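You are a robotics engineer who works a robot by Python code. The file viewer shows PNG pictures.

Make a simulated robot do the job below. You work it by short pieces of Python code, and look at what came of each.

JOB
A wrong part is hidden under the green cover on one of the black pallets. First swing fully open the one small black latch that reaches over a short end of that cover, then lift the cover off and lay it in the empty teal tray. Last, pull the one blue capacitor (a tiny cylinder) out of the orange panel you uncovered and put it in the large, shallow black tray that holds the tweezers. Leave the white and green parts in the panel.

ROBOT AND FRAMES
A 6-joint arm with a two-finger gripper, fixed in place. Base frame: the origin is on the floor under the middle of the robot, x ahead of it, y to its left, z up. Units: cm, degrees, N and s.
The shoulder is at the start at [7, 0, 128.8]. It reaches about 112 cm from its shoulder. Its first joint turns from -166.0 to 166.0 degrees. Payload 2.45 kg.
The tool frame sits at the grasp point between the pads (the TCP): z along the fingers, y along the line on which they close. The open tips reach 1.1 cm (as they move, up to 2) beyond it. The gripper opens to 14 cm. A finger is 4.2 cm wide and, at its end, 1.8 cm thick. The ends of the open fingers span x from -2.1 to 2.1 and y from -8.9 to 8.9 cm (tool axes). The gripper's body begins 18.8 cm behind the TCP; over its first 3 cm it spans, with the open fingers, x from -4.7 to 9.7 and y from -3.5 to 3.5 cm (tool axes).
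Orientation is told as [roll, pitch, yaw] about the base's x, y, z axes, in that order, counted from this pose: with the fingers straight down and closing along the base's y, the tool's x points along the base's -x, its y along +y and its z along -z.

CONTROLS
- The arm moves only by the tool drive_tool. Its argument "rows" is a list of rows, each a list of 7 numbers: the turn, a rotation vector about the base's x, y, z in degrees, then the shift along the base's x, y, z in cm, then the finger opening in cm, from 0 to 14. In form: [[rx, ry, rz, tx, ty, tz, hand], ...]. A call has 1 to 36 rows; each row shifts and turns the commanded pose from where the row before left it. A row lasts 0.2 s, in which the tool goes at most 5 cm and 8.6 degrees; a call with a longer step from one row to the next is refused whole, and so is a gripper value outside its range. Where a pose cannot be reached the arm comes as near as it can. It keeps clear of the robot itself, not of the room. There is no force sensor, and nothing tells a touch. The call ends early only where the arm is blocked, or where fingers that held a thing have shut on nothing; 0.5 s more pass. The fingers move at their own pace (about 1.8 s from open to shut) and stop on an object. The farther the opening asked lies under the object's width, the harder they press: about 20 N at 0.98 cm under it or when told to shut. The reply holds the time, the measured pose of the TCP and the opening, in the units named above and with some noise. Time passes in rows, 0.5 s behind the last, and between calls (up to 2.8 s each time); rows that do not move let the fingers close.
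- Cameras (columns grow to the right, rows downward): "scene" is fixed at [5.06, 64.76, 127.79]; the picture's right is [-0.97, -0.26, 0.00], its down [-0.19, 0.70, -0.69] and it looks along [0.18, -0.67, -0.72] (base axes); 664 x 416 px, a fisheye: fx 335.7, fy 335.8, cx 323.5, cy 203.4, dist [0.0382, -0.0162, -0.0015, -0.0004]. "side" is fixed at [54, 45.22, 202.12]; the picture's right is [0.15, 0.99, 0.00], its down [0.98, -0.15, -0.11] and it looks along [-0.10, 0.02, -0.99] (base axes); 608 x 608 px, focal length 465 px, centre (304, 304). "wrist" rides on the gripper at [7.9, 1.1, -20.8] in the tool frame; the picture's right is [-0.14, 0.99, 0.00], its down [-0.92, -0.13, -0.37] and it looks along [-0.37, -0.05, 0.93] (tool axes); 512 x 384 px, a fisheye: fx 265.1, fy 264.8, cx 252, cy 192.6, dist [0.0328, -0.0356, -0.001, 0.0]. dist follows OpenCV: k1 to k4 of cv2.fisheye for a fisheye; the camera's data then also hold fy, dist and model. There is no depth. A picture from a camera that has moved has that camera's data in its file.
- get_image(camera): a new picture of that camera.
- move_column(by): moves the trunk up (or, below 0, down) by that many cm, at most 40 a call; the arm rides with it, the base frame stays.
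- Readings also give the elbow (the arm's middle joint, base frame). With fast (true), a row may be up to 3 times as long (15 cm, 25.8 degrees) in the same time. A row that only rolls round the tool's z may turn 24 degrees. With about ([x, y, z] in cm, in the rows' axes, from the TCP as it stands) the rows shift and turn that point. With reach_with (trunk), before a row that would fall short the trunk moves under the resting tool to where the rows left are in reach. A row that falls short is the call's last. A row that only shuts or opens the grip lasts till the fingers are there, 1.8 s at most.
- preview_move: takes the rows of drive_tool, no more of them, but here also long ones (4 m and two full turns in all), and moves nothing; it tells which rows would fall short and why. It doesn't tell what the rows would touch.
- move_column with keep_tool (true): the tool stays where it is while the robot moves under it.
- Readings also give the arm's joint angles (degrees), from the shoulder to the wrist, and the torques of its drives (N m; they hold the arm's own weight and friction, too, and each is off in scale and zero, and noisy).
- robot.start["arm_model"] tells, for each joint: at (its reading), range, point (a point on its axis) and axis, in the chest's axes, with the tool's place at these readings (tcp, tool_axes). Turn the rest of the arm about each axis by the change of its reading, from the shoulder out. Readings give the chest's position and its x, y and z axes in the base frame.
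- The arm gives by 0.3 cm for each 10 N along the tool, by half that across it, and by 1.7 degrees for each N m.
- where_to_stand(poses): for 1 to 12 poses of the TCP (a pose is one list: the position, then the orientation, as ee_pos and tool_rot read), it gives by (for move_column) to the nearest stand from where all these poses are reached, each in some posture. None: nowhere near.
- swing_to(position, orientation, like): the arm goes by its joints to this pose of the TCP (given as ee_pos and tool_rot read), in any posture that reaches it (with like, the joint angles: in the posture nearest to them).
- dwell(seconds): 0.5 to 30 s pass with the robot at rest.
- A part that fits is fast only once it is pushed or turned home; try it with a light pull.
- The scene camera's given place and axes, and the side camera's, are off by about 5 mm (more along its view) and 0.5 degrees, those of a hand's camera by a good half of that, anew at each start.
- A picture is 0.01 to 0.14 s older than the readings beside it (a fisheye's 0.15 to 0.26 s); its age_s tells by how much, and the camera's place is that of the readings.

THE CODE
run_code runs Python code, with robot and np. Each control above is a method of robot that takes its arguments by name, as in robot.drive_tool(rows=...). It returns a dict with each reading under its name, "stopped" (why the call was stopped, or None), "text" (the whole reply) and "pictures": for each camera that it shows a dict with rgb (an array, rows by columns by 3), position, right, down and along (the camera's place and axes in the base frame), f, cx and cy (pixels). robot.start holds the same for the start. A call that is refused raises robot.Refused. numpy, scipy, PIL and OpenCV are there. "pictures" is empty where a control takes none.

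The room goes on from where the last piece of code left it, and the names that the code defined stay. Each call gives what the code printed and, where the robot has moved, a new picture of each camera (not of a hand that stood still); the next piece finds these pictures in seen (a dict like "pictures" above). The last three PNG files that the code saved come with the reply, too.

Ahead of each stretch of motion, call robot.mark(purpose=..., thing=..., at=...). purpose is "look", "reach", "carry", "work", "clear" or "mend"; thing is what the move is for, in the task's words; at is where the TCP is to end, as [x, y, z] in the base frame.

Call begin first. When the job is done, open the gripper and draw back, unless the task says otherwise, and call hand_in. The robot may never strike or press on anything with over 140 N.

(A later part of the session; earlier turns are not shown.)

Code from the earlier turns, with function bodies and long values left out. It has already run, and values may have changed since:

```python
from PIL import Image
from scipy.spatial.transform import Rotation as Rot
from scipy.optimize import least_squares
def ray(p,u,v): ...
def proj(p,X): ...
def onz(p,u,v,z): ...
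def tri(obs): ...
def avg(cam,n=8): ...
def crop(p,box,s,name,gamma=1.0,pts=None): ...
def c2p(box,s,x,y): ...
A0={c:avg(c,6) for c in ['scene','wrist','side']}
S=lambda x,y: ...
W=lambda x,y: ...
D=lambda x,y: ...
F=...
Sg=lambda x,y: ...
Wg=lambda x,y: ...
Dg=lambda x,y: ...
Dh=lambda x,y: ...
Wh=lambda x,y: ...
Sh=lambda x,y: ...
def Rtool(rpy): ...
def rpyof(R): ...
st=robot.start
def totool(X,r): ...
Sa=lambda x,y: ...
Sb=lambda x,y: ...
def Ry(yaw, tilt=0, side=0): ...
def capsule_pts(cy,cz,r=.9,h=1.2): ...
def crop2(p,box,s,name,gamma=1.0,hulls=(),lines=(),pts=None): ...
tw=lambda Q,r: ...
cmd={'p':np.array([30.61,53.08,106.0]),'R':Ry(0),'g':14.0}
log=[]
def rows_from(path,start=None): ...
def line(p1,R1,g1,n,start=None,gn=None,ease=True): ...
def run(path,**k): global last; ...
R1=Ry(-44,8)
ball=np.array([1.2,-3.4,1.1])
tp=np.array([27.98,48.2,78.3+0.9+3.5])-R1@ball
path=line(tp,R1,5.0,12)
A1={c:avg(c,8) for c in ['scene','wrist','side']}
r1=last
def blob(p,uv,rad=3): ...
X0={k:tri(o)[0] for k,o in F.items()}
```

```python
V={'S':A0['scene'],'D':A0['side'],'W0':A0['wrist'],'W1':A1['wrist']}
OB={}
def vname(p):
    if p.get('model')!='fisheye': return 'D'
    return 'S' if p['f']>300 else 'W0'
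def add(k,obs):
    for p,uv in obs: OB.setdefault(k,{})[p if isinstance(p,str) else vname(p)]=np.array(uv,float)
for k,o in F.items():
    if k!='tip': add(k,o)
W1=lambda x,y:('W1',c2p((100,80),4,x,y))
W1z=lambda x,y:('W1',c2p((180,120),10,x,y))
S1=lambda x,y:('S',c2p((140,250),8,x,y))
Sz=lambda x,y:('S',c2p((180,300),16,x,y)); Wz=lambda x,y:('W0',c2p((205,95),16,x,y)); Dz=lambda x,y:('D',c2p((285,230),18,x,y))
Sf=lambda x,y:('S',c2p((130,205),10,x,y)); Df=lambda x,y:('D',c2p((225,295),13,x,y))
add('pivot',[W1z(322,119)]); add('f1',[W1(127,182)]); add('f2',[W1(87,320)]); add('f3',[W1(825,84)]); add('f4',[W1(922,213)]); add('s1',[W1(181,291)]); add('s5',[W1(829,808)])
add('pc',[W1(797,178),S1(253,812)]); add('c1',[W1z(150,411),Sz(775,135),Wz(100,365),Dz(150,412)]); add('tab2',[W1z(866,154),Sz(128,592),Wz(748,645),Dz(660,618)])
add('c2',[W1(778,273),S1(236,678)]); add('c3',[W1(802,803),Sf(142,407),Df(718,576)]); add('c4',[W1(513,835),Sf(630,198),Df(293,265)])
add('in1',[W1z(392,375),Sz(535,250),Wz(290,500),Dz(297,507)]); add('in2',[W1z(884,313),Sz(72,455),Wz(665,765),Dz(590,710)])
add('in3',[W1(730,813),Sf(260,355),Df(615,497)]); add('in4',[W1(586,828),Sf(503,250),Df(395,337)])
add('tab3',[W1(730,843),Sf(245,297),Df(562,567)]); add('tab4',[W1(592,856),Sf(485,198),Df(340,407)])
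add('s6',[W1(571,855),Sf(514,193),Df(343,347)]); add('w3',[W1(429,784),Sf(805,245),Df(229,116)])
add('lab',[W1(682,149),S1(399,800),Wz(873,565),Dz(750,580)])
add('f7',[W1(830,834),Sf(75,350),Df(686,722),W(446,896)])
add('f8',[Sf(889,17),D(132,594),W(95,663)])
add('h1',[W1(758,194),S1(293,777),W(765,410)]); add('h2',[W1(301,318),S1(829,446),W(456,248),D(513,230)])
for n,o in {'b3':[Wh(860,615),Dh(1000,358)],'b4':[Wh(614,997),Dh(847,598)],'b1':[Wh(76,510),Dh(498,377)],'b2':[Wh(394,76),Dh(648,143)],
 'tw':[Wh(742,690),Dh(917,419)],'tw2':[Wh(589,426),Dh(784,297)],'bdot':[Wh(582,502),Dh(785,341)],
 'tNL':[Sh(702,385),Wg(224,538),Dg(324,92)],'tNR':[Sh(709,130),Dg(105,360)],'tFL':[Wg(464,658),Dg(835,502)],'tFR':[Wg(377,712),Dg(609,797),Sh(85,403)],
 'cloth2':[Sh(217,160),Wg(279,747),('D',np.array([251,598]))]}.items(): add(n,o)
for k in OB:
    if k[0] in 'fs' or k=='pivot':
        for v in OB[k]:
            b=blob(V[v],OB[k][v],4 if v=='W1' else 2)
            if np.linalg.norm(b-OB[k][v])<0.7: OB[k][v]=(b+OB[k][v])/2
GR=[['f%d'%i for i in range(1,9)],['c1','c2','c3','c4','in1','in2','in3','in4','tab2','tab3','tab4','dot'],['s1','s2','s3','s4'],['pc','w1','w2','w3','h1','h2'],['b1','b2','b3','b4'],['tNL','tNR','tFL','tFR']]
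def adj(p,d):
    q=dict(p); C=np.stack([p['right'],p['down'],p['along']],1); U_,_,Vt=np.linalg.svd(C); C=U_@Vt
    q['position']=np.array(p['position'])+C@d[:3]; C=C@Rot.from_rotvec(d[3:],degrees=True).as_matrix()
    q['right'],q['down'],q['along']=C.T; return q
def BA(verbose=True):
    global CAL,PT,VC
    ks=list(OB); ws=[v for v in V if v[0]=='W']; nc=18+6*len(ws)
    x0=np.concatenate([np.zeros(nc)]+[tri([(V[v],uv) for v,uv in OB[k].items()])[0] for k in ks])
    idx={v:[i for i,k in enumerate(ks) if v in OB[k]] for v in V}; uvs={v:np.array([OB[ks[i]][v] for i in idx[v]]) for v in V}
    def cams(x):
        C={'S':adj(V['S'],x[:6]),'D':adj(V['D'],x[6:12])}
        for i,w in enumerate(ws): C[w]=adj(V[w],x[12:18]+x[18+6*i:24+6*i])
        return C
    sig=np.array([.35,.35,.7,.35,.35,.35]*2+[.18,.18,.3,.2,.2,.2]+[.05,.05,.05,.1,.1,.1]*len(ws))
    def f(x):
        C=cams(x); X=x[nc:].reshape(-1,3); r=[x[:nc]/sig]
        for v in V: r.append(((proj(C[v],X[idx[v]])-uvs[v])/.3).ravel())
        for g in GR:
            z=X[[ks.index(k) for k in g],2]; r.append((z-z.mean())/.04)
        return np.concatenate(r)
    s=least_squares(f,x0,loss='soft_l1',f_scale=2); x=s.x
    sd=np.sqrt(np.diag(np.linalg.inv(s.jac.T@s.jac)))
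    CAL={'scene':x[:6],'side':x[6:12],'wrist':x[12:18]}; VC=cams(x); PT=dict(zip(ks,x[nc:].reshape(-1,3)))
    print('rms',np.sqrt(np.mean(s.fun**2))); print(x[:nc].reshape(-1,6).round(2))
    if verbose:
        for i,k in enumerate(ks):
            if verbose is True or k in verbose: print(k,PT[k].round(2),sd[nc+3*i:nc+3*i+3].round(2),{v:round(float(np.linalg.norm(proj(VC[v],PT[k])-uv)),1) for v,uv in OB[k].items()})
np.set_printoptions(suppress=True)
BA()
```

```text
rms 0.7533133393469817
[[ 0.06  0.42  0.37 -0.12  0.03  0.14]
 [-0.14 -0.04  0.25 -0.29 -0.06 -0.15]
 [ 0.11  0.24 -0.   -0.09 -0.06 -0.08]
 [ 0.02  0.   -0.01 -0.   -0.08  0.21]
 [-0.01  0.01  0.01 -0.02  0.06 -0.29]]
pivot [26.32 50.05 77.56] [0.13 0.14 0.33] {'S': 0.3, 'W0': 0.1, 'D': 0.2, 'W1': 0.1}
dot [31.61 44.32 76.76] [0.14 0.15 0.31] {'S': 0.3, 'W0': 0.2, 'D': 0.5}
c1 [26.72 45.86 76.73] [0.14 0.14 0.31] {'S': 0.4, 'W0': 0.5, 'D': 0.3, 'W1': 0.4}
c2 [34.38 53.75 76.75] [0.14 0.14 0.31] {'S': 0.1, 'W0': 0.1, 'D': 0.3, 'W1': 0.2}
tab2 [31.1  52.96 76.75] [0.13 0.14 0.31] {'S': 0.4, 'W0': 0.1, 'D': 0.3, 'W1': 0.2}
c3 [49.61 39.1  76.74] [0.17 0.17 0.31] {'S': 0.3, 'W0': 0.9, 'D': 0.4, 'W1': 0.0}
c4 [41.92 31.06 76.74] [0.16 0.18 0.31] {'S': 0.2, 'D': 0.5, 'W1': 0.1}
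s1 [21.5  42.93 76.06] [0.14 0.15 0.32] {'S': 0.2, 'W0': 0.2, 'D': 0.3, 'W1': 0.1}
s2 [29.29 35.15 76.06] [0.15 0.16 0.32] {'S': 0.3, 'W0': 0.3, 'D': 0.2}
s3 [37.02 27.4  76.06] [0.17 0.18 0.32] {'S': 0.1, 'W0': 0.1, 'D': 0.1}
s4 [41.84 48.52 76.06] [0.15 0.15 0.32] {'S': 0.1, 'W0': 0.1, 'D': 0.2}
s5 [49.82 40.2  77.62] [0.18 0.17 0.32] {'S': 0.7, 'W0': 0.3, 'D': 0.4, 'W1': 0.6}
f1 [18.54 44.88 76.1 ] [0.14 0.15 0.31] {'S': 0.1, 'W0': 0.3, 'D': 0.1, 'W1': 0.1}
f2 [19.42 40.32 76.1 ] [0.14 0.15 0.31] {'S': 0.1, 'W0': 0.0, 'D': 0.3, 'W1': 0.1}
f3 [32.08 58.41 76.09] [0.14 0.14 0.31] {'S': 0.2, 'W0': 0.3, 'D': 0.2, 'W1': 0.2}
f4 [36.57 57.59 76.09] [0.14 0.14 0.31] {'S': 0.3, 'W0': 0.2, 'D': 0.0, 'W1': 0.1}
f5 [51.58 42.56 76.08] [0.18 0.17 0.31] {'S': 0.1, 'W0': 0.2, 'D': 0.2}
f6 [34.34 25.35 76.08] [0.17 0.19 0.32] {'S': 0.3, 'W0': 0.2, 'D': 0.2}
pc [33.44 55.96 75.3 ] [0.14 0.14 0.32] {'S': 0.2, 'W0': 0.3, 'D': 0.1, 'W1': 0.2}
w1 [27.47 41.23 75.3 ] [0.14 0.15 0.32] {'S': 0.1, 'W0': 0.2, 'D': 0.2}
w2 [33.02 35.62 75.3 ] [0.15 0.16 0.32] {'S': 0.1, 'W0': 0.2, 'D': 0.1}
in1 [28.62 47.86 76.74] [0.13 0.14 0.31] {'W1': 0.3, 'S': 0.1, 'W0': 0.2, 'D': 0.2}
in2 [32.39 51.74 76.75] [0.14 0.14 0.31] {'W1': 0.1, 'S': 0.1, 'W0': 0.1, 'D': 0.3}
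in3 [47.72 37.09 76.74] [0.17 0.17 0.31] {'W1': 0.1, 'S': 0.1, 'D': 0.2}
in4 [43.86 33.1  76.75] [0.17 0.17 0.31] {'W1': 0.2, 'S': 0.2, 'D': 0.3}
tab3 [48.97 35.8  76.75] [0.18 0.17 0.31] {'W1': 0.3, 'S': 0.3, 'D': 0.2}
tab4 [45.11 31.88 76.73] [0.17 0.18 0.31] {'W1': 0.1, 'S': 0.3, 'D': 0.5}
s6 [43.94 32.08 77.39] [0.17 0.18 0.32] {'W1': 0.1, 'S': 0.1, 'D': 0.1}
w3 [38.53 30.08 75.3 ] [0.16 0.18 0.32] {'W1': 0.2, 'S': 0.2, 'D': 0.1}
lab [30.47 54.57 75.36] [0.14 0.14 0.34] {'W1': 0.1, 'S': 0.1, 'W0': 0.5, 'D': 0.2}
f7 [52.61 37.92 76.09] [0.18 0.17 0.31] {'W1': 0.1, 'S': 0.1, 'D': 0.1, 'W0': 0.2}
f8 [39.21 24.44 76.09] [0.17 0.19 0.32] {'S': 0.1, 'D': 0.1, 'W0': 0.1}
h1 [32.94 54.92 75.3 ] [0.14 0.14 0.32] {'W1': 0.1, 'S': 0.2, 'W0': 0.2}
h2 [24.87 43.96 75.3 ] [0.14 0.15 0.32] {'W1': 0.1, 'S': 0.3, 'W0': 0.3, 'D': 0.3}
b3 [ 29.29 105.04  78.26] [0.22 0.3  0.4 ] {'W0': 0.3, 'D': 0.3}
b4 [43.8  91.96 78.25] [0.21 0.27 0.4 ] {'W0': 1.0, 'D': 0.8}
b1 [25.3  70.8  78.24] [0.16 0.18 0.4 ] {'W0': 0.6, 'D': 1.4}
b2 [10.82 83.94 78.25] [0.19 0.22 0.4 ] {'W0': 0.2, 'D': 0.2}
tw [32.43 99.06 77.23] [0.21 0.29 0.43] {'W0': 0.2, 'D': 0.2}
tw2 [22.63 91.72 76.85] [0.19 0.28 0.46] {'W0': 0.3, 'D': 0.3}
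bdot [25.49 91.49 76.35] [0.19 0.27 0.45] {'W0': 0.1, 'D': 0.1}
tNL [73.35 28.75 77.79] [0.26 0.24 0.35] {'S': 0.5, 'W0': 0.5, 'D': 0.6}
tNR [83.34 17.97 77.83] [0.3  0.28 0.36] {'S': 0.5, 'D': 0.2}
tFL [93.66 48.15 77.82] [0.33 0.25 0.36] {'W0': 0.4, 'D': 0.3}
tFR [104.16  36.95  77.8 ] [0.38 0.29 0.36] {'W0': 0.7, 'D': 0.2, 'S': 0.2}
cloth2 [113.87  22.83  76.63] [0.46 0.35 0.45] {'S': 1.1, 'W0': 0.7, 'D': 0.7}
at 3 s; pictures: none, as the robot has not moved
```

```python
def cal(A): return {c:adj(A[c],CAL[c]) for c in A}
C0=cal(A0); C1=cal(A1)
def tipz(g): return 2.0-18*(1-np.sqrt(1-((g/2+.9-2.3)/18)**2))
def tips(r): return [tw(capsule_pts(s*(r['grip_width']/2+.92),tipz(r['grip_width'])-.9),r) for s in (-1,1)]
def hcat(names,out):
    ims=[Image.open(n) for n in names]; o=Image.new('RGB',(sum(i.width for i in ims),max(i.height for i in ims))); x=0
    for i in ims: o.paste(i,(x,0)); x+=i.width
    o.save(out)
import os
crop2(C0['scene'],(10,115,180,315),5,'/tmp/1.png',.8,tips(st)); crop2(C1['scene'],(130,270,230,350),8,'/tmp/2.png',.8,tips(r1)); hcat(['/tmp/1.png','/tmp/2.png'],'a.png')
crop2(C0['wrist'],(120,130,400,250),3,'/tmp/1.png',.8,tips(st)); crop2(C1['wrist'],(170,120,330,240),5,'/tmp/2.png',.8,tips(r1)); hcat(['/tmp/1.png','/tmp/2.png'],'b.png')
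crop2(C0['side'],(270,190,380,260),7,'/tmp/1.png',.7,tips(st)); crop2(C1['side'],(275,230,355,300),9,'/tmp/2.png',.7,tips(r1)); hcat(['/tmp/1.png','/tmp/2.png'],'c.png')
def tri2(obs): return tri([(VC[p if isinstance(p,str) else vname(p)],uv) for p,uv in obs])
print('tip',tri2([W1z(522,305),Sz(392,345),Wz(437,538),Dz(410,535)]))
print('peg',tri2([W1z(515,280),Sz(430,372),Wz(437,515),Dz(412,512)]))
print('blue',tri2([Sf(768,527),W(337,542),D(388,480),W1(461,652)]))
O=PT['c1'].copy(); O[2]=0
U=(PT['c4']-PT['c1']+PT['c3']-PT['c2']); U[2]=0; U/=np.linalg.norm(U); Vv=np.array([-U[1],U[0],0]); Z=np.array([0,0,1.])
M=np.stack([U,Vv,Z],1); uvz=lambda X:(np.array(X)-O)@M; xyz=lambda q:O+np.array(q)@M.T
print(np.degrees(np.arctan2(U[1],U[0])))
for k in PT: print(k,uvz(PT[k]).round(2))
```

```text
tip (array([29.29406895, 49.5071727 , 77.16873675]), [array([0.5, 0.6]), array([0.5, 0.2]), array([-0.1,  0.3]), array([ 0.2, -0.2])])
peg (array([28.99192285, 49.57503998, 76.92792062]), [array([-0.6,  0.2]), array([-0., -0.]), array([ 0.1, -0.1]), array([0.1, 0.2])])
blue (array([35.70399994, 36.73123359, 75.52108535]), [array([ 0.8, -0.3]), array([-0.3, -0. ]), array([0.5, 0.1]), array([0.6, 0.2])])
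-44.05019553774952
pivot [-3.2   2.73 77.56]
dot [ 4.58  2.3  76.76]
c1 [ 0.    0.   76.73]
c2 [ 0.01 11.   76.75]
tab2 [-1.79  8.16 76.75]
c3 [21.14 11.06 76.74]
c4 [21.21 -0.06 76.74]
s1 [-1.72 -5.73 76.06]
s2 [ 9.29 -5.91 76.06]
s3 [20.23 -6.1  76.06]
s4 [ 9.01 12.43 76.06]
s5 [20.54 12.   77.62]
f1 [-5.2  -6.39 76.1 ]
f2 [-1.4  -9.06 76.1 ]
f3 [-4.88 12.75 76.09]
f4 [-1.08 15.28 76.09]
f5 [20.16 14.92 76.08]
f6 [19.74 -9.44 76.08]
pc [-2.2  11.93 75.3 ]
w1 [ 3.75 -2.81 75.3 ]
w2 [11.65 -2.97 75.3 ]
in1 [-0.03  2.76 76.74]
in2 [-0.01  8.17 76.75]
in3 [21.19  8.3  76.74]
in4 [21.19  2.75 76.75]
tab3 [22.98  8.25 76.75]
tab4 [22.94  2.74 76.73]
s6 [21.95  2.08 77.39]
w3 [19.45 -3.13 75.3 ]
lab [-3.36  8.87 75.36]
f7 [24.12 12.3  76.09]
f8 [23.87 -6.71 76.09]
h1 [-1.83 10.84 75.3 ]
h2 [-0.01 -2.65 75.3 ]
b3 [-39.3   44.33  78.26]
b4 [-19.78  45.01  78.25]
b1 [-18.36  16.94  78.24]
b2 [-37.91  16.32  78.25]
tw [-32.89  42.21  77.23]
tw2 [-34.82  30.12  76.85]
bdot [-32.61  31.94  76.35]
tNL [45.41 20.12 77.79]
tNR [60.08 19.33 77.83]
tFL [46.52 48.19 77.82]
tFR [61.86 47.44 77.8 ]
cloth2 [78.65 44.05 76.63]
at 3 s; pictures: 1.png, 2.png, c.png
```

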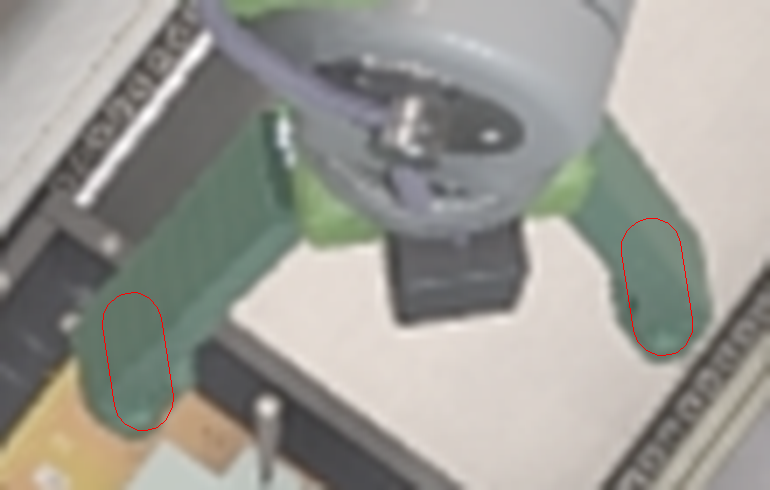

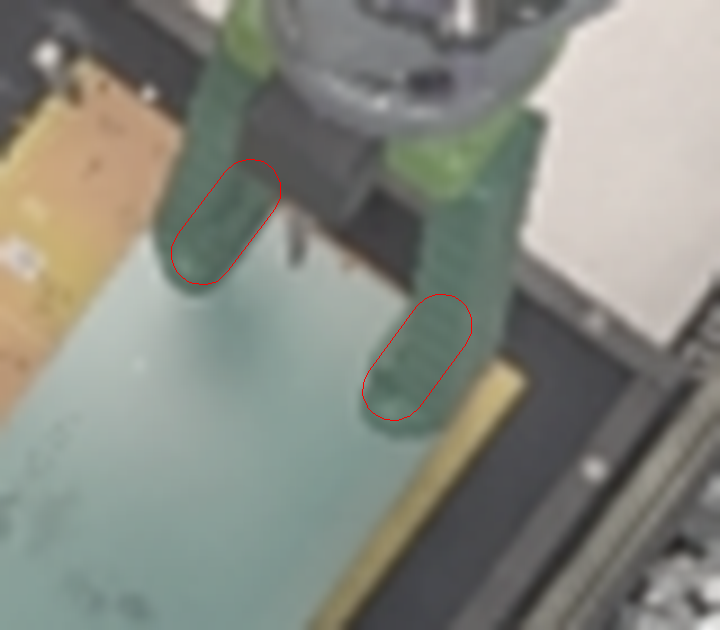

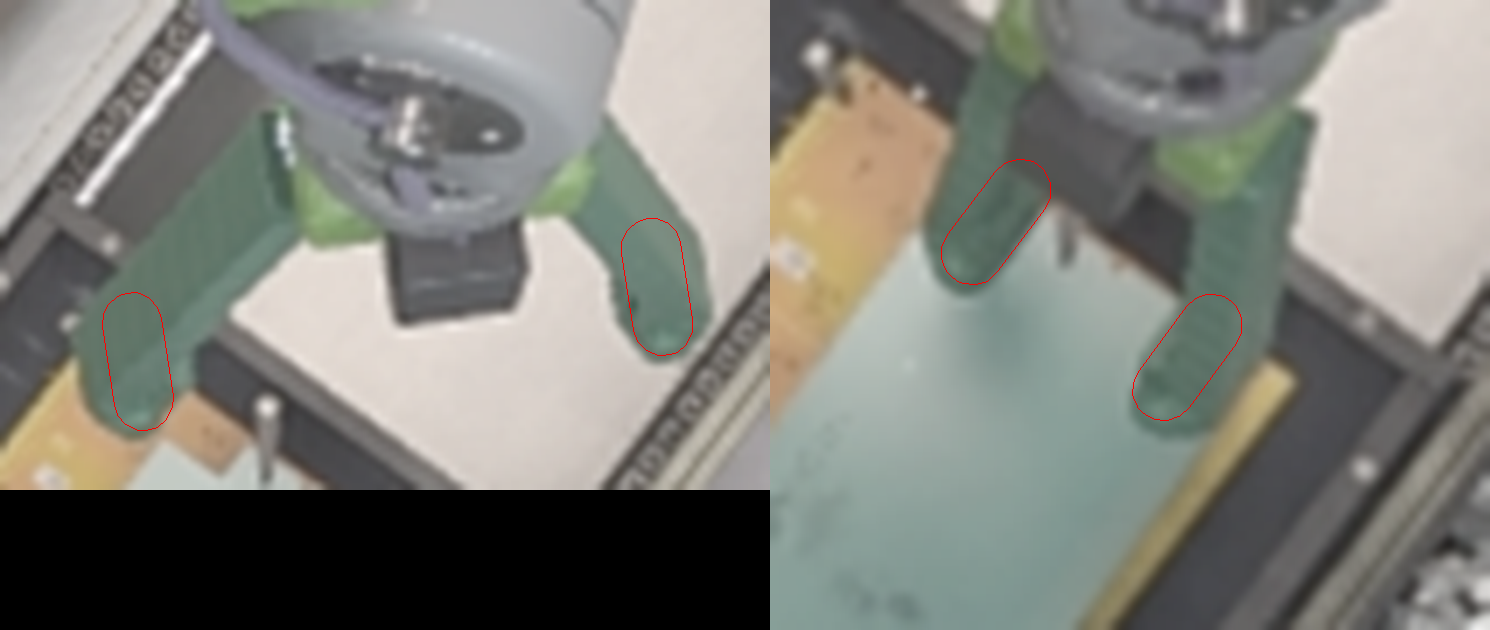

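View /workdir/runs/start0/a.png

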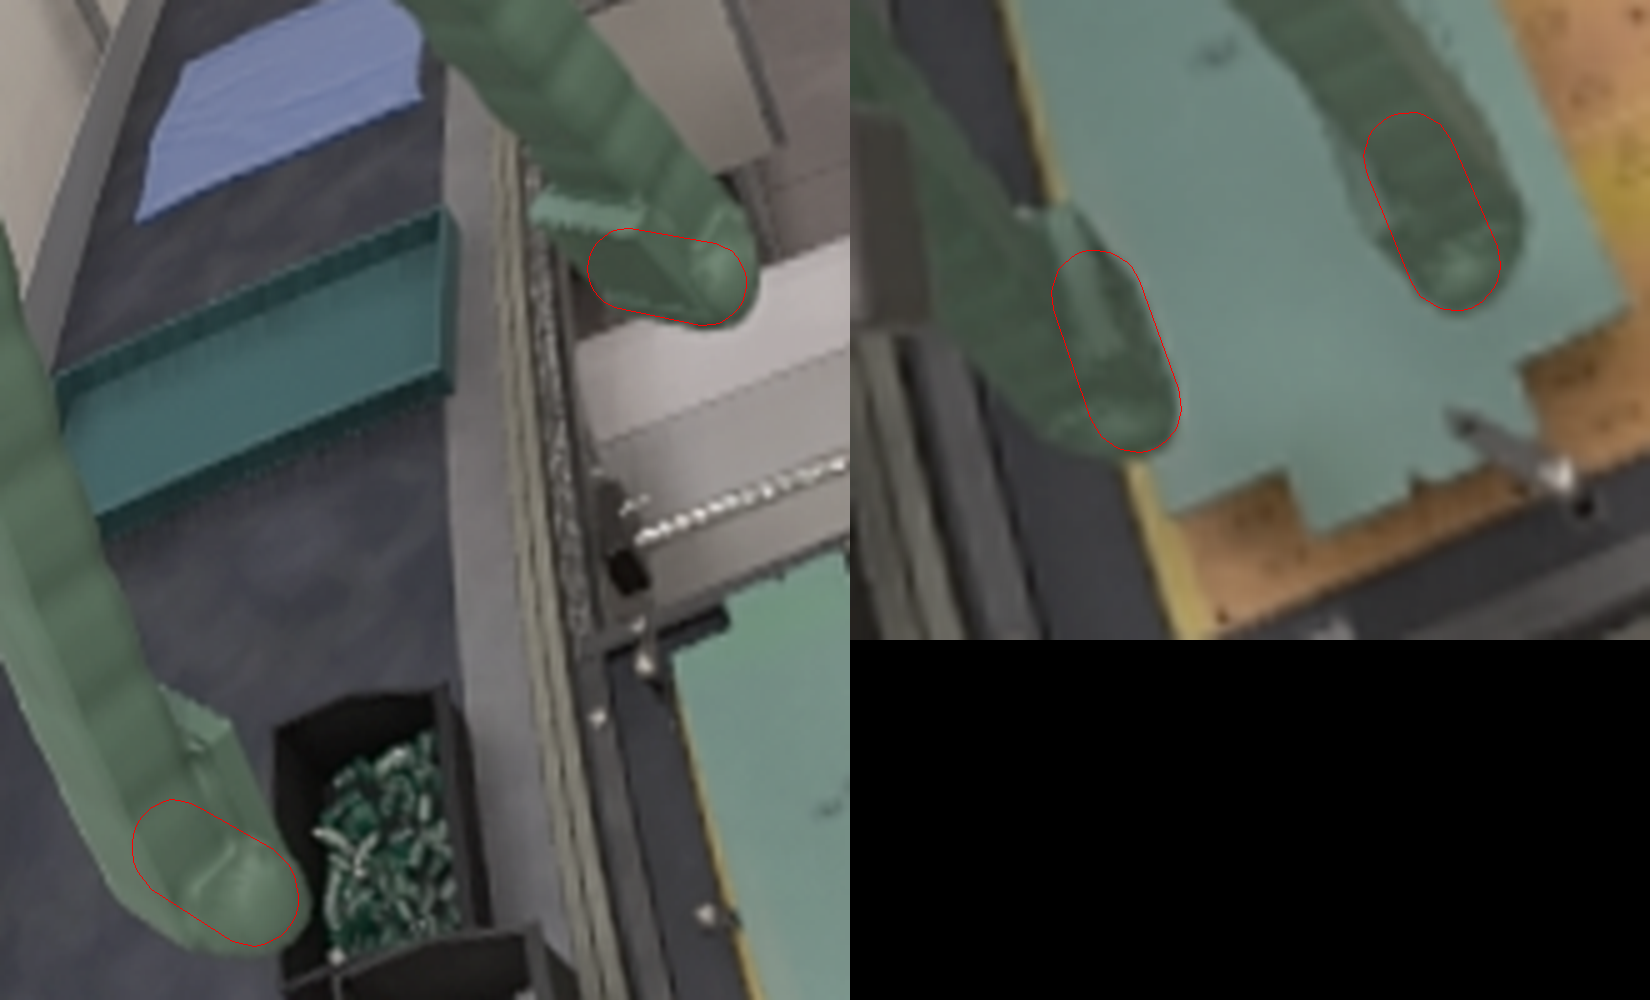

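View /workdir/runs/start0/b.png

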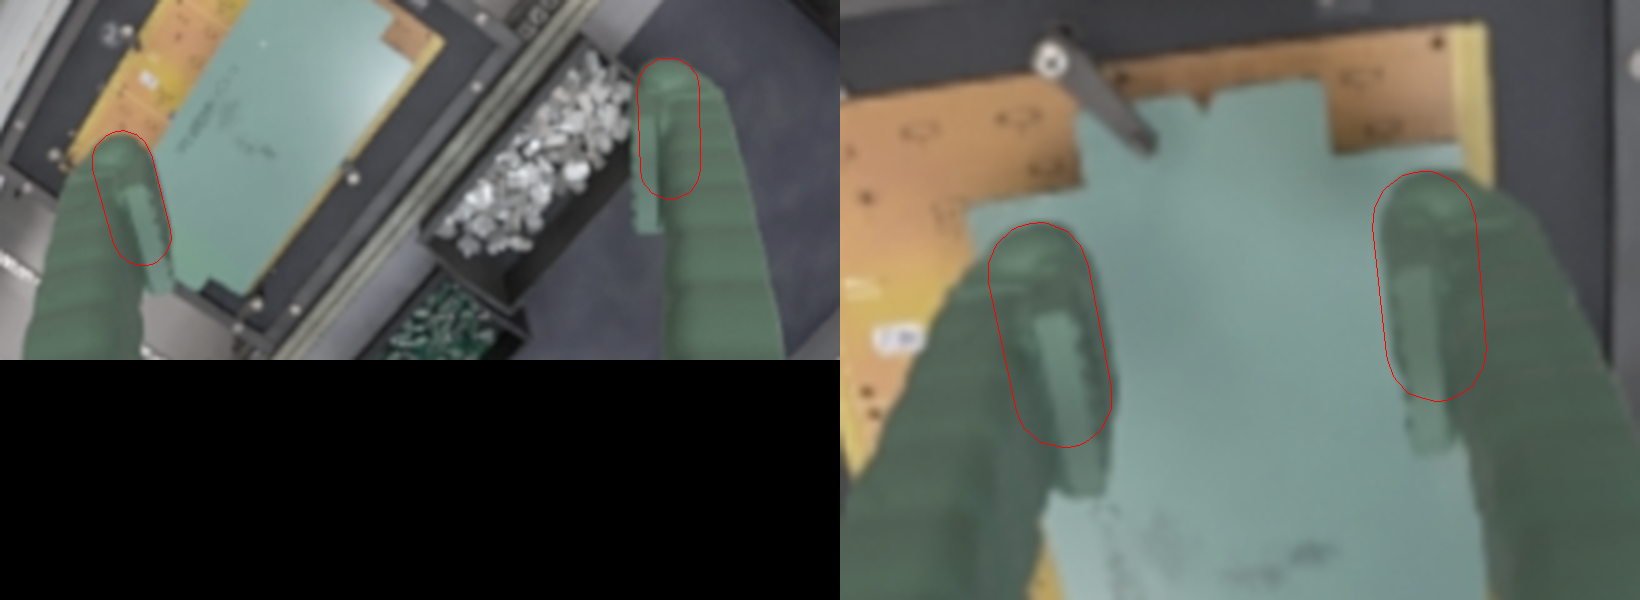

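```python
piv=np.array([-3.2,2.73])
def ballpos(a,off=.95,r=2.35,z=77.78):
    a=np.radians(a); q=piv+r*np.array([np.cos(a),np.sin(a)])+off*np.array([np.sin(a),-np.cos(a)])
    return xyz([q[0],q[1],z])
tcp_for=lambda b:b-R1@ball
p_a=tcp_for(ballpos(34,1.55))
path=line(p_a,R1,5.0,7)
path+=[(tcp_for(ballpos(34,1.3)),R1,5.0),(tcp_for(ballpos(34)),R1,5.0)]+[(tcp_for(ballpos(a)),R1,5.0) for a in (40,45,48)]
robot.mark(purpose='work',thing='small black latch',at=[float(x) for x in path[-1][0]])
run(path)
A2={c:avg(c,6) for c in ['scene','wrist']}; r2=last; C2=cal(A2)
outline=[xyz([u,v,76.75]) for u,v in [(0,0),(0,2.75),(-1.8,2.75),(-1.8,8.25),(0,8.25),(0,11),(7,11),(14,11),(21.2,11),(21.2,8.25),(23,8.25),(23,2.75),(21.2,2.75),(21.2,0),(14,0),(7,0),(0,0)]]
crop2(C2['wrist'],(160,110,330,240),6,'a.png',.8,tips(r2),[outline],[PT['pivot'],[29.29,49.51,77.17]])
crop2(C2['scene'],(150,280,250,360),9,'b.png',.8,tips(r2),[outline],[PT['pivot'],[29.29,49.51,77.17]])
```

```text
None | cmd [31.83 50.98 79.04] [  0.  -8. -44.]
time: 5.5
ee_pos: [31.76, 50.89, 79.46]
tool_rot: [0.1, -7.7, -44.0]
grip_width: 4.99
joint angles: [-68.1, 62.4, 0.0, 93.4, -15.4, 28.1, 126.0]
joint torques: [0.53, -28.06, -0.87, -6.28, -0.33, -0.9, 0.01]
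elbow: [21.36, 35.88, 144.58]
joints allow a turn about the tool's z of: [40.0, -300.0]
trunk travel left (down, up): [-9.8, 13.2]
chest position: [3.95, -0.05, 128.66]
chest axes: [[1.0, 0.0, 0.0004], [0.0, 1.0, 0.0006], [-0.0004, -0.0006, 1.0]]
at 6 s; pictures: scene, wrist, side, a.png, b.png
```

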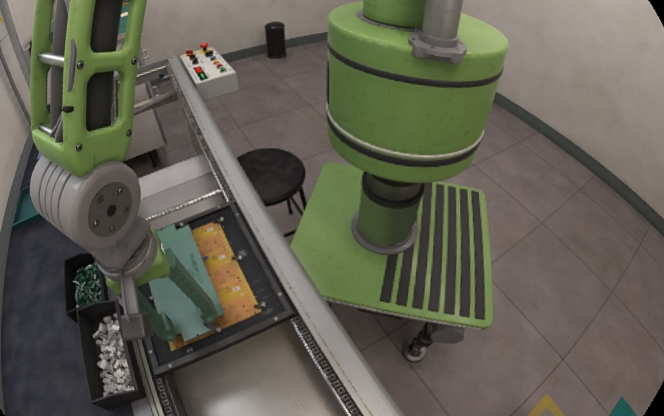

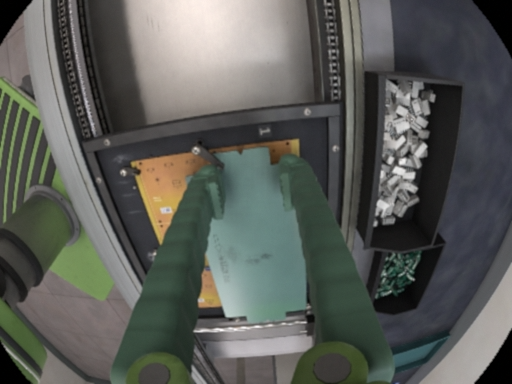

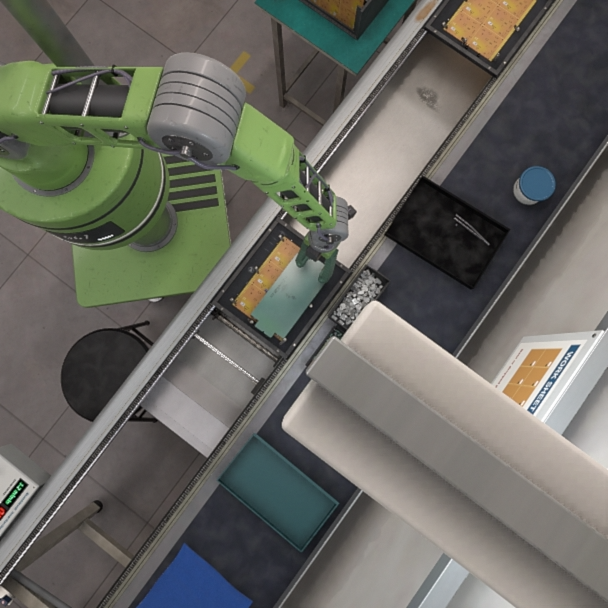

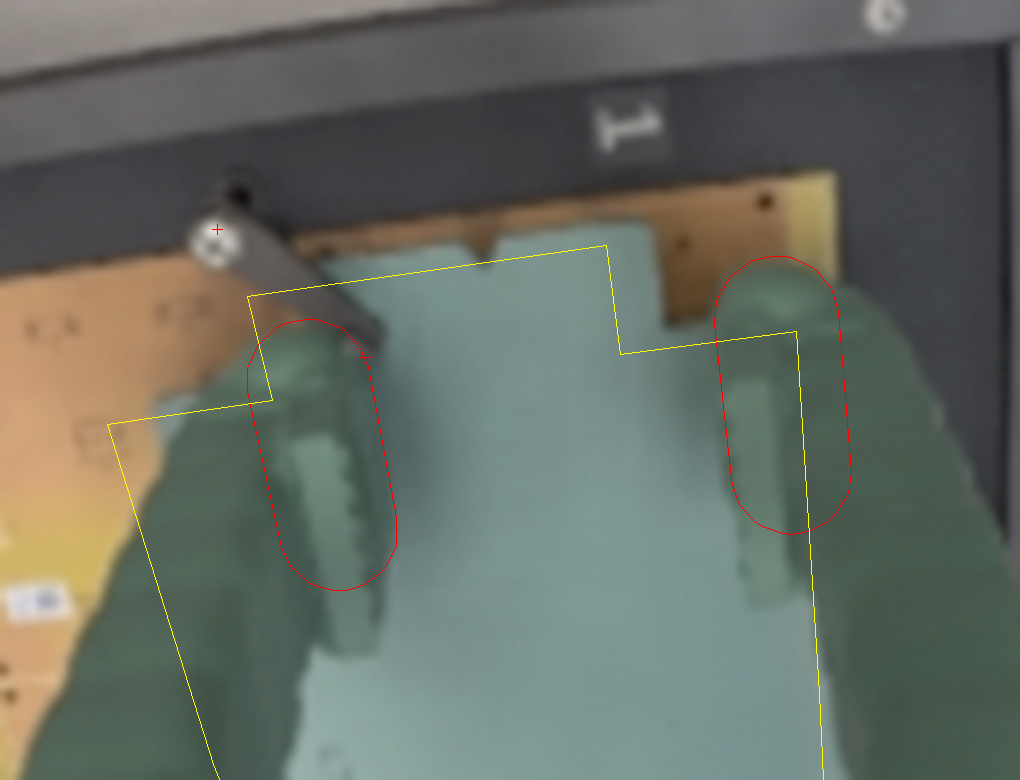

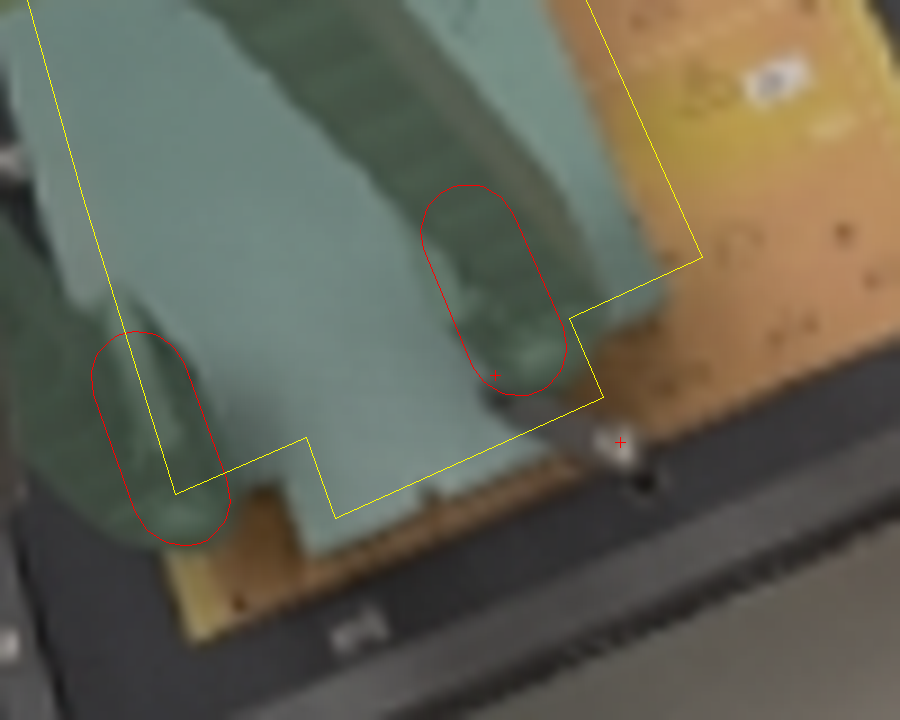

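```python
A2['side']=avg('side',6); C2=cal(A2)
crop2(C2['wrist'],(80,90,360,340),4,'a.png',.8,[],[outline],[PT[k] for k in ['pivot','f1','f2','f3','f4','s1','s2','pc','h1','h2','lab','w1','w3','s5','s6','f7']])
crop2(C2['scene'],(110,195,310,385),5,'b.png',.8,[],[outline],[PT[k] for k in ['pivot','f1','f2','f3','f4','s1','s2','s5','s6']])
crop2(C2['side'],(200,210,370,380),6,'c.png',.8,[],[outline],[PT[k] for k in ['pivot','f1','f2','f3','f4','s1','s2','s5','s6']])
```

```text
at 6 s; pictures: a.png, b.png, c.png
```

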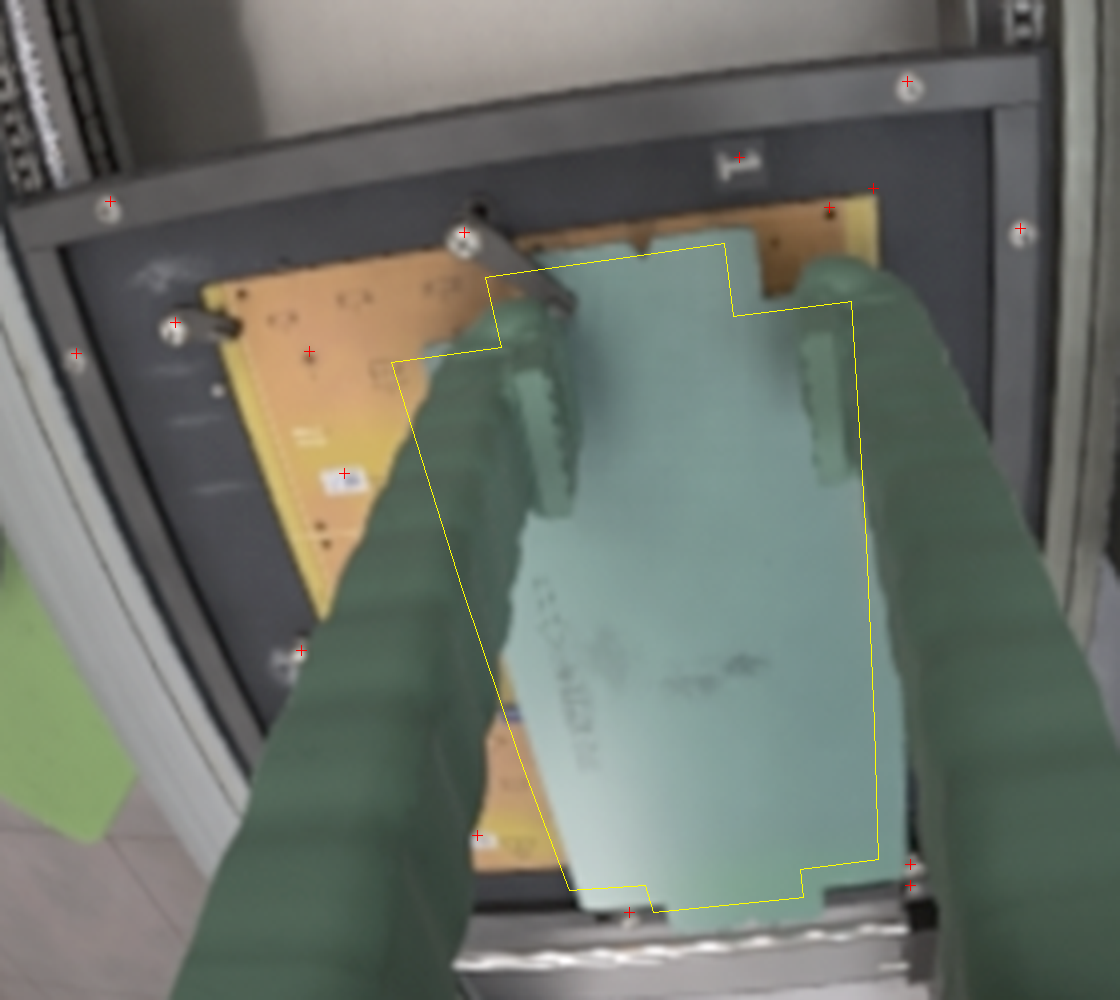

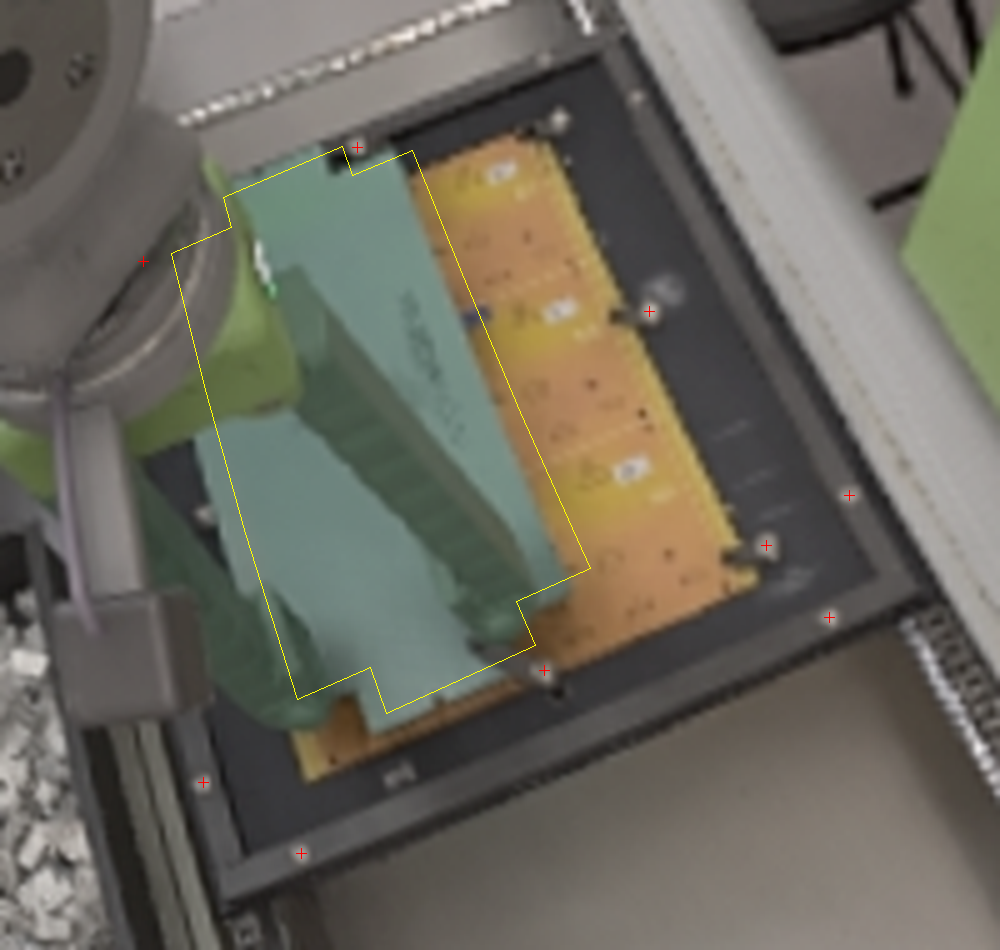

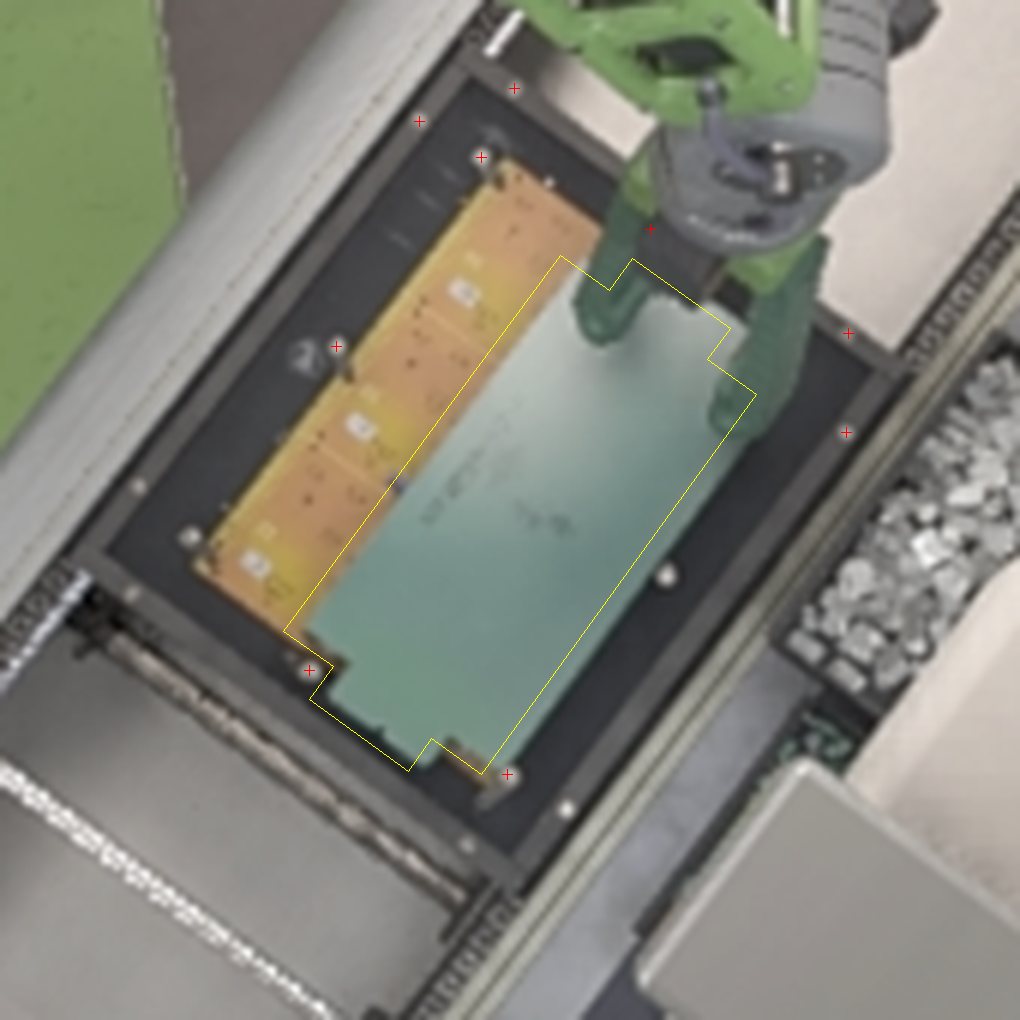

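```python
V['W2']=A2['wrist']
W2=lambda x,y:('W2',c2p((80,90),4,x,y)); W2z=lambda x,y:('W2',c2p((160,110),6,x,y))
for k,o in {'pivot':W2z(215,242),'f1':W2(108,210),'f2':W2(76,361),'f3':W2(909,87),'f4':W2(1022,234),'s1':W2(174,330),'pc':W2(878,193),'h1':W2(830,213),'h2':W2(309,358),'lab':W2(740,164),'w1':W2(344,481),'s6':W2(629,917),'s5':W2(915,868)}.items(): add(k,[o])
add('h3',[W2(241,294),W1(244,261)]); add('h4',[W2(320,526),W1(301,473)]); add('h5',[W2(326,543),W1(307,491)]); GR[3]+=['h3','h4','h5']
BA(['pivot','c1','f1','f3','pc','w1','s5','s6'])
S2=lambda x,y:('S',c2p((110,195),5,x,y)); S2z=lambda x,y:('S',c2p((150,280),9,x,y)); D2=lambda x,y:('D',c2p((200,210),6,x,y))
cob={'c1':[W2z(152,402),S2z(674,308)],'tab2':[W2z(651,220),S2z(314,560)],'in2':[W2z(667,329),S2z(282,478)],'c4':[W2(581,911),S2(391,151),D2(310,630)],'in4':[W2(661,905),D2(352,664)],'tab4':[S2(318,146),D2(330,696),W2(669,933)],'in3':[W2(823,888),D2(452,736)],'tab3':[D2(428,768),W2(822,916)],'c3':[W2(906,877),D2(502,772)]}
for k,o in cob.items():
    X,e=tri2(o); print(k,uvz(X).round(2),(uvz(X)-uvz(PT[k])).round(2),e)
def fitcover(cob):
    c=np.mean([PT[k] for k in ['c1','c2','c3','c4']],0)
    T=lambda x,X:c+M@x[:3]+Rot.from_rotvec(M@x[3:],degrees=True).apply(X-c)
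    s=least_squares(lambda x:np.concatenate([proj(VC[v] if isinstance(v,str) else v,T(x,PT[k]))-uv for k,o in cob.items() for v,uv in o]),np.zeros(6))
    print('cover move',s.x.round(2),'rms',np.sqrt(np.mean(s.fun**2)).round(2),'sd',(.3*np.sqrt(np.diag(np.linalg.inv(s.jac.T@s.jac)))).round(2))
    for k in ['c1','c2','c3','c4']: print(k,uvz(T(s.x,PT[k])).round(2))
    return lambda X:T(s.x,X)
fitcover(cob)
print(A2['wrist']['position'], tw([7.9,1.1,-20.8],r2),A1['wrist']['position'], tw([7.9,1.1,-20.8],r1),A0['wrist']['position'], tw([7.9,1.1,-20.8],st))
print('latch tip',uvz(onz(VC['W2'],*W2z(385,345)[1],PT['pivot'][2]-.35)),uvz(PT['pivot']))
```

```text
rms 0.7488886755870563
[[ 0.01  0.33  0.43 -0.11 -0.    0.13]
 [-0.13 -0.09  0.51 -0.27 -0.07 -0.18]
 [ 0.07  0.24 -0.04 -0.14 -0.06 -0.04]
 [ 0.02  0.01 -0.01  0.01 -0.08  0.14]
 [-0.    0.08 -0.02 -0.05  0.07 -0.37]
 [-0.01 -0.06  0.03  0.01 -0.01  0.05]]
pivot [26.31 50.03 77.86] [0.12 0.13 0.3 ] {'S': 0.3, 'W0': 0.1, 'D': 0.2, 'W1': 0.1, 'W2': 0.2}
c1 [26.72 45.85 76.98] [0.12 0.14 0.29] {'S': 0.4, 'W0': 0.5, 'D': 0.3, 'W1': 0.4}
s5 [49.77 40.25 77.82] [0.16 0.16 0.29] {'S': 0.6, 'W0': 0.2, 'D': 0.3, 'W1': 0.9, 'W2': 0.4}
f1 [18.58 44.86 76.36] [0.13 0.14 0.29] {'S': 0.0, 'W0': 0.4, 'D': 0.1, 'W1': 0.1, 'W2': 0.3}
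f3 [32.05 58.35 76.35] [0.12 0.13 0.29] {'S': 0.2, 'W0': 0.2, 'D': 0.2, 'W1': 0.3, 'W2': 0.1}
pc [33.42 55.93 75.57] [0.13 0.13 0.29] {'S': 0.1, 'W0': 0.4, 'D': 0.1, 'W1': 0.2, 'W2': 0.5}
w1 [27.46 41.24 75.57] [0.13 0.14 0.29] {'S': 0.1, 'W0': 0.2, 'D': 0.2, 'W2': 0.1}
s6 [43.85 32.12 77.62] [0.15 0.16 0.29] {'W1': 0.2, 'S': 0.3, 'D': 0.0, 'W2': 0.4}
c1 [-0.49  0.86 76.81] [-0.49  0.86 -0.17] [array([ 0.1, -1.1]), array([-0.1, -0.6])]
tab2 [-2.11  8.95 76.53] [-0.33  0.83 -0.47] [array([ 0.2, -0.2]), array([ 0. , -0.1])]
in2 [-0.32  8.98 76.59] [-0.31  0.85 -0.42] [array([ 0.1, -0.2]), array([ 0. , -0.1])]
c4 [20.36  0.84 78.2 ] [-0.77  0.89  1.2 ] [array([ 1.7, -0.2]), array([-0.1,  0. ]), array([-0.7, -0.6])]
in4 [20.51  3.41 78.09] [-0.6   0.67  1.09] [array([ 0.5, -0.1]), array([-0.2, -0.2])]
tab4 [22.21  3.5  78.22] [-0.64  0.77  1.23] [array([ 0.4, -0.1]), array([-0.1, -0.2]), array([1. , 0.1])]
in3 [20.5   8.92 78.09] [-0.61  0.64  1.09] [array([ 0.4, -0.1]), array([-0.2, -0.1])]
tab3 [22.27  8.84 78.09] [-0.63  0.63  1.08] [array([-0.3, -0.2]), array([ 0.7, -0.2])]
c3 [20.49 11.7  78.12] [-0.57  0.68  1.13] [array([ 0., -0.]), array([-0., -0.])]
cover move [-0.52  0.75  0.51 -0.18 -2.87 -0.41] rms 0.53 sd [0.02 0.01 0.04 0.27 0.13 0.05]
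c1 [-0.54  0.82 76.98]
c2 [-0.45 11.77 76.97]
c3 [20.57 11.69 78.01]
c4 [20.56  0.62 78.06]
[24.9  58.95 98.98] [24.86244191 59.02960517 99.01583084] [ 24.22  58.31 103.46] [ 24.10798254  58.19103604 103.36046268] [ 22.77  54.15 126.71] [ 22.67802881  54.28251133 126.74804846]
latch tip [-1.06407663  4.77146384 77.51356627] [-3.19259088  2.71391058 77.86356627]
at 6 s; pictures: none, as the robot has not moved
```

```python
zb=77.78+0.60
p_up=tcp_for(ballpos(46,z=zb))
robot.mark(purpose='mend',thing='small black latch',at=[float(x) for x in p_up])
run(line(p_up,R1,5.0,3))
path=[(tcp_for(ballpos(a,z=zb)),R1,5.0) for a in (50,56,62,68,72)]
robot.mark(purpose='work',thing='small black latch',at=[float(x) for x in path[-1][0]])
run(path)
A3={c:avg(c,6) for c in ['scene','wrist','side']}; r3=last; C3=cal(A3)
outline=[xyz([u,v,77.0]) for u,v in [(0,0),(0,2.75),(-1.8,2.75),(-1.8,8.25),(0,8.25),(0,11),(7,11),(14,11),(21.2,11),(21.2,8.25),(23,8.25),(23,2.75),(21.2,2.75),(21.2,0),(14,0),(7,0),(0,0)]]
kk=['pivot','f1','f2','f3','f4','s1','s2','s5','s6']
print(A3['wrist']['position']-R1@[7.9,1.1,-20.8])
crop2(C3['wrist'],(80,90,360,340),4,'a.png',.8,[],[outline],[PT[k] for k in kk])
crop2(C3['scene'],(110,195,310,385),5,'b.png',.8,[],[outline],[PT[k] for k in kk])
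crop2(C3['side'],(200,210,370,380),6,'c.png',.8,[],[outline],[PT[k] for k in kk])
```

```text
None | cmd [31.8  50.9  79.64] [  0.  -8. -44.]
time: 6.6
ee_pos: [31.81, 50.88, 79.53]
tool_rot: [0.0, -7.8, -43.8]
grip_width: 4.96
joint angles: [-68.2, 62.2, 0.0, 93.5, -15.8, 28.1, 126.2]
joint torques: [-0.41, -31.69, -0.69, -6.35, -0.23, 0.26, 0.14]
elbow: [21.35, 35.67, 144.41]
joints allow a turn about the tool's z of: [40.0, -300.0]
trunk travel left (down, up): [-9.8, 13.2]
chest position: [3.98, -0.06, 128.73]
chest axes: [[1.0, 0.0, 0.0], [0.0, 1.0, 0.0], [0.0, 0.0, 1.0]]
None | cmd [31.95 52.03 79.64] [  0.  -8. -44.]
time: 7.7
ee_pos: [31.97, 51.52, 79.55]
tool_rot: [-0.5, -8.2, -43.3]
grip_width: 5.13
joint angles: [-68.3, 62.9, 0.0, 91.4, -15.0, 30.1, 125.0]
joint torques: [-4.44, -35.55, -0.91, -11.98, 0.81, -2.96, 0.44]
elbow: [21.47, 36.09, 144.23]
joints allow a turn about the tool's z of: [40.0, -290.0]
trunk travel left (down, up): [-9.8, 13.2]
chest position: [4.02, -0.07, 128.76]
chest axes: [[1.0, 0.0, 0.0], [0.0, 1.0, 0.0007], [0.0, -0.0007, 1.0]]
[31.97570096 51.7134346  79.52189167]
at 8 s; pictures: scene, wrist, side, a.png, b.png, c.png
```

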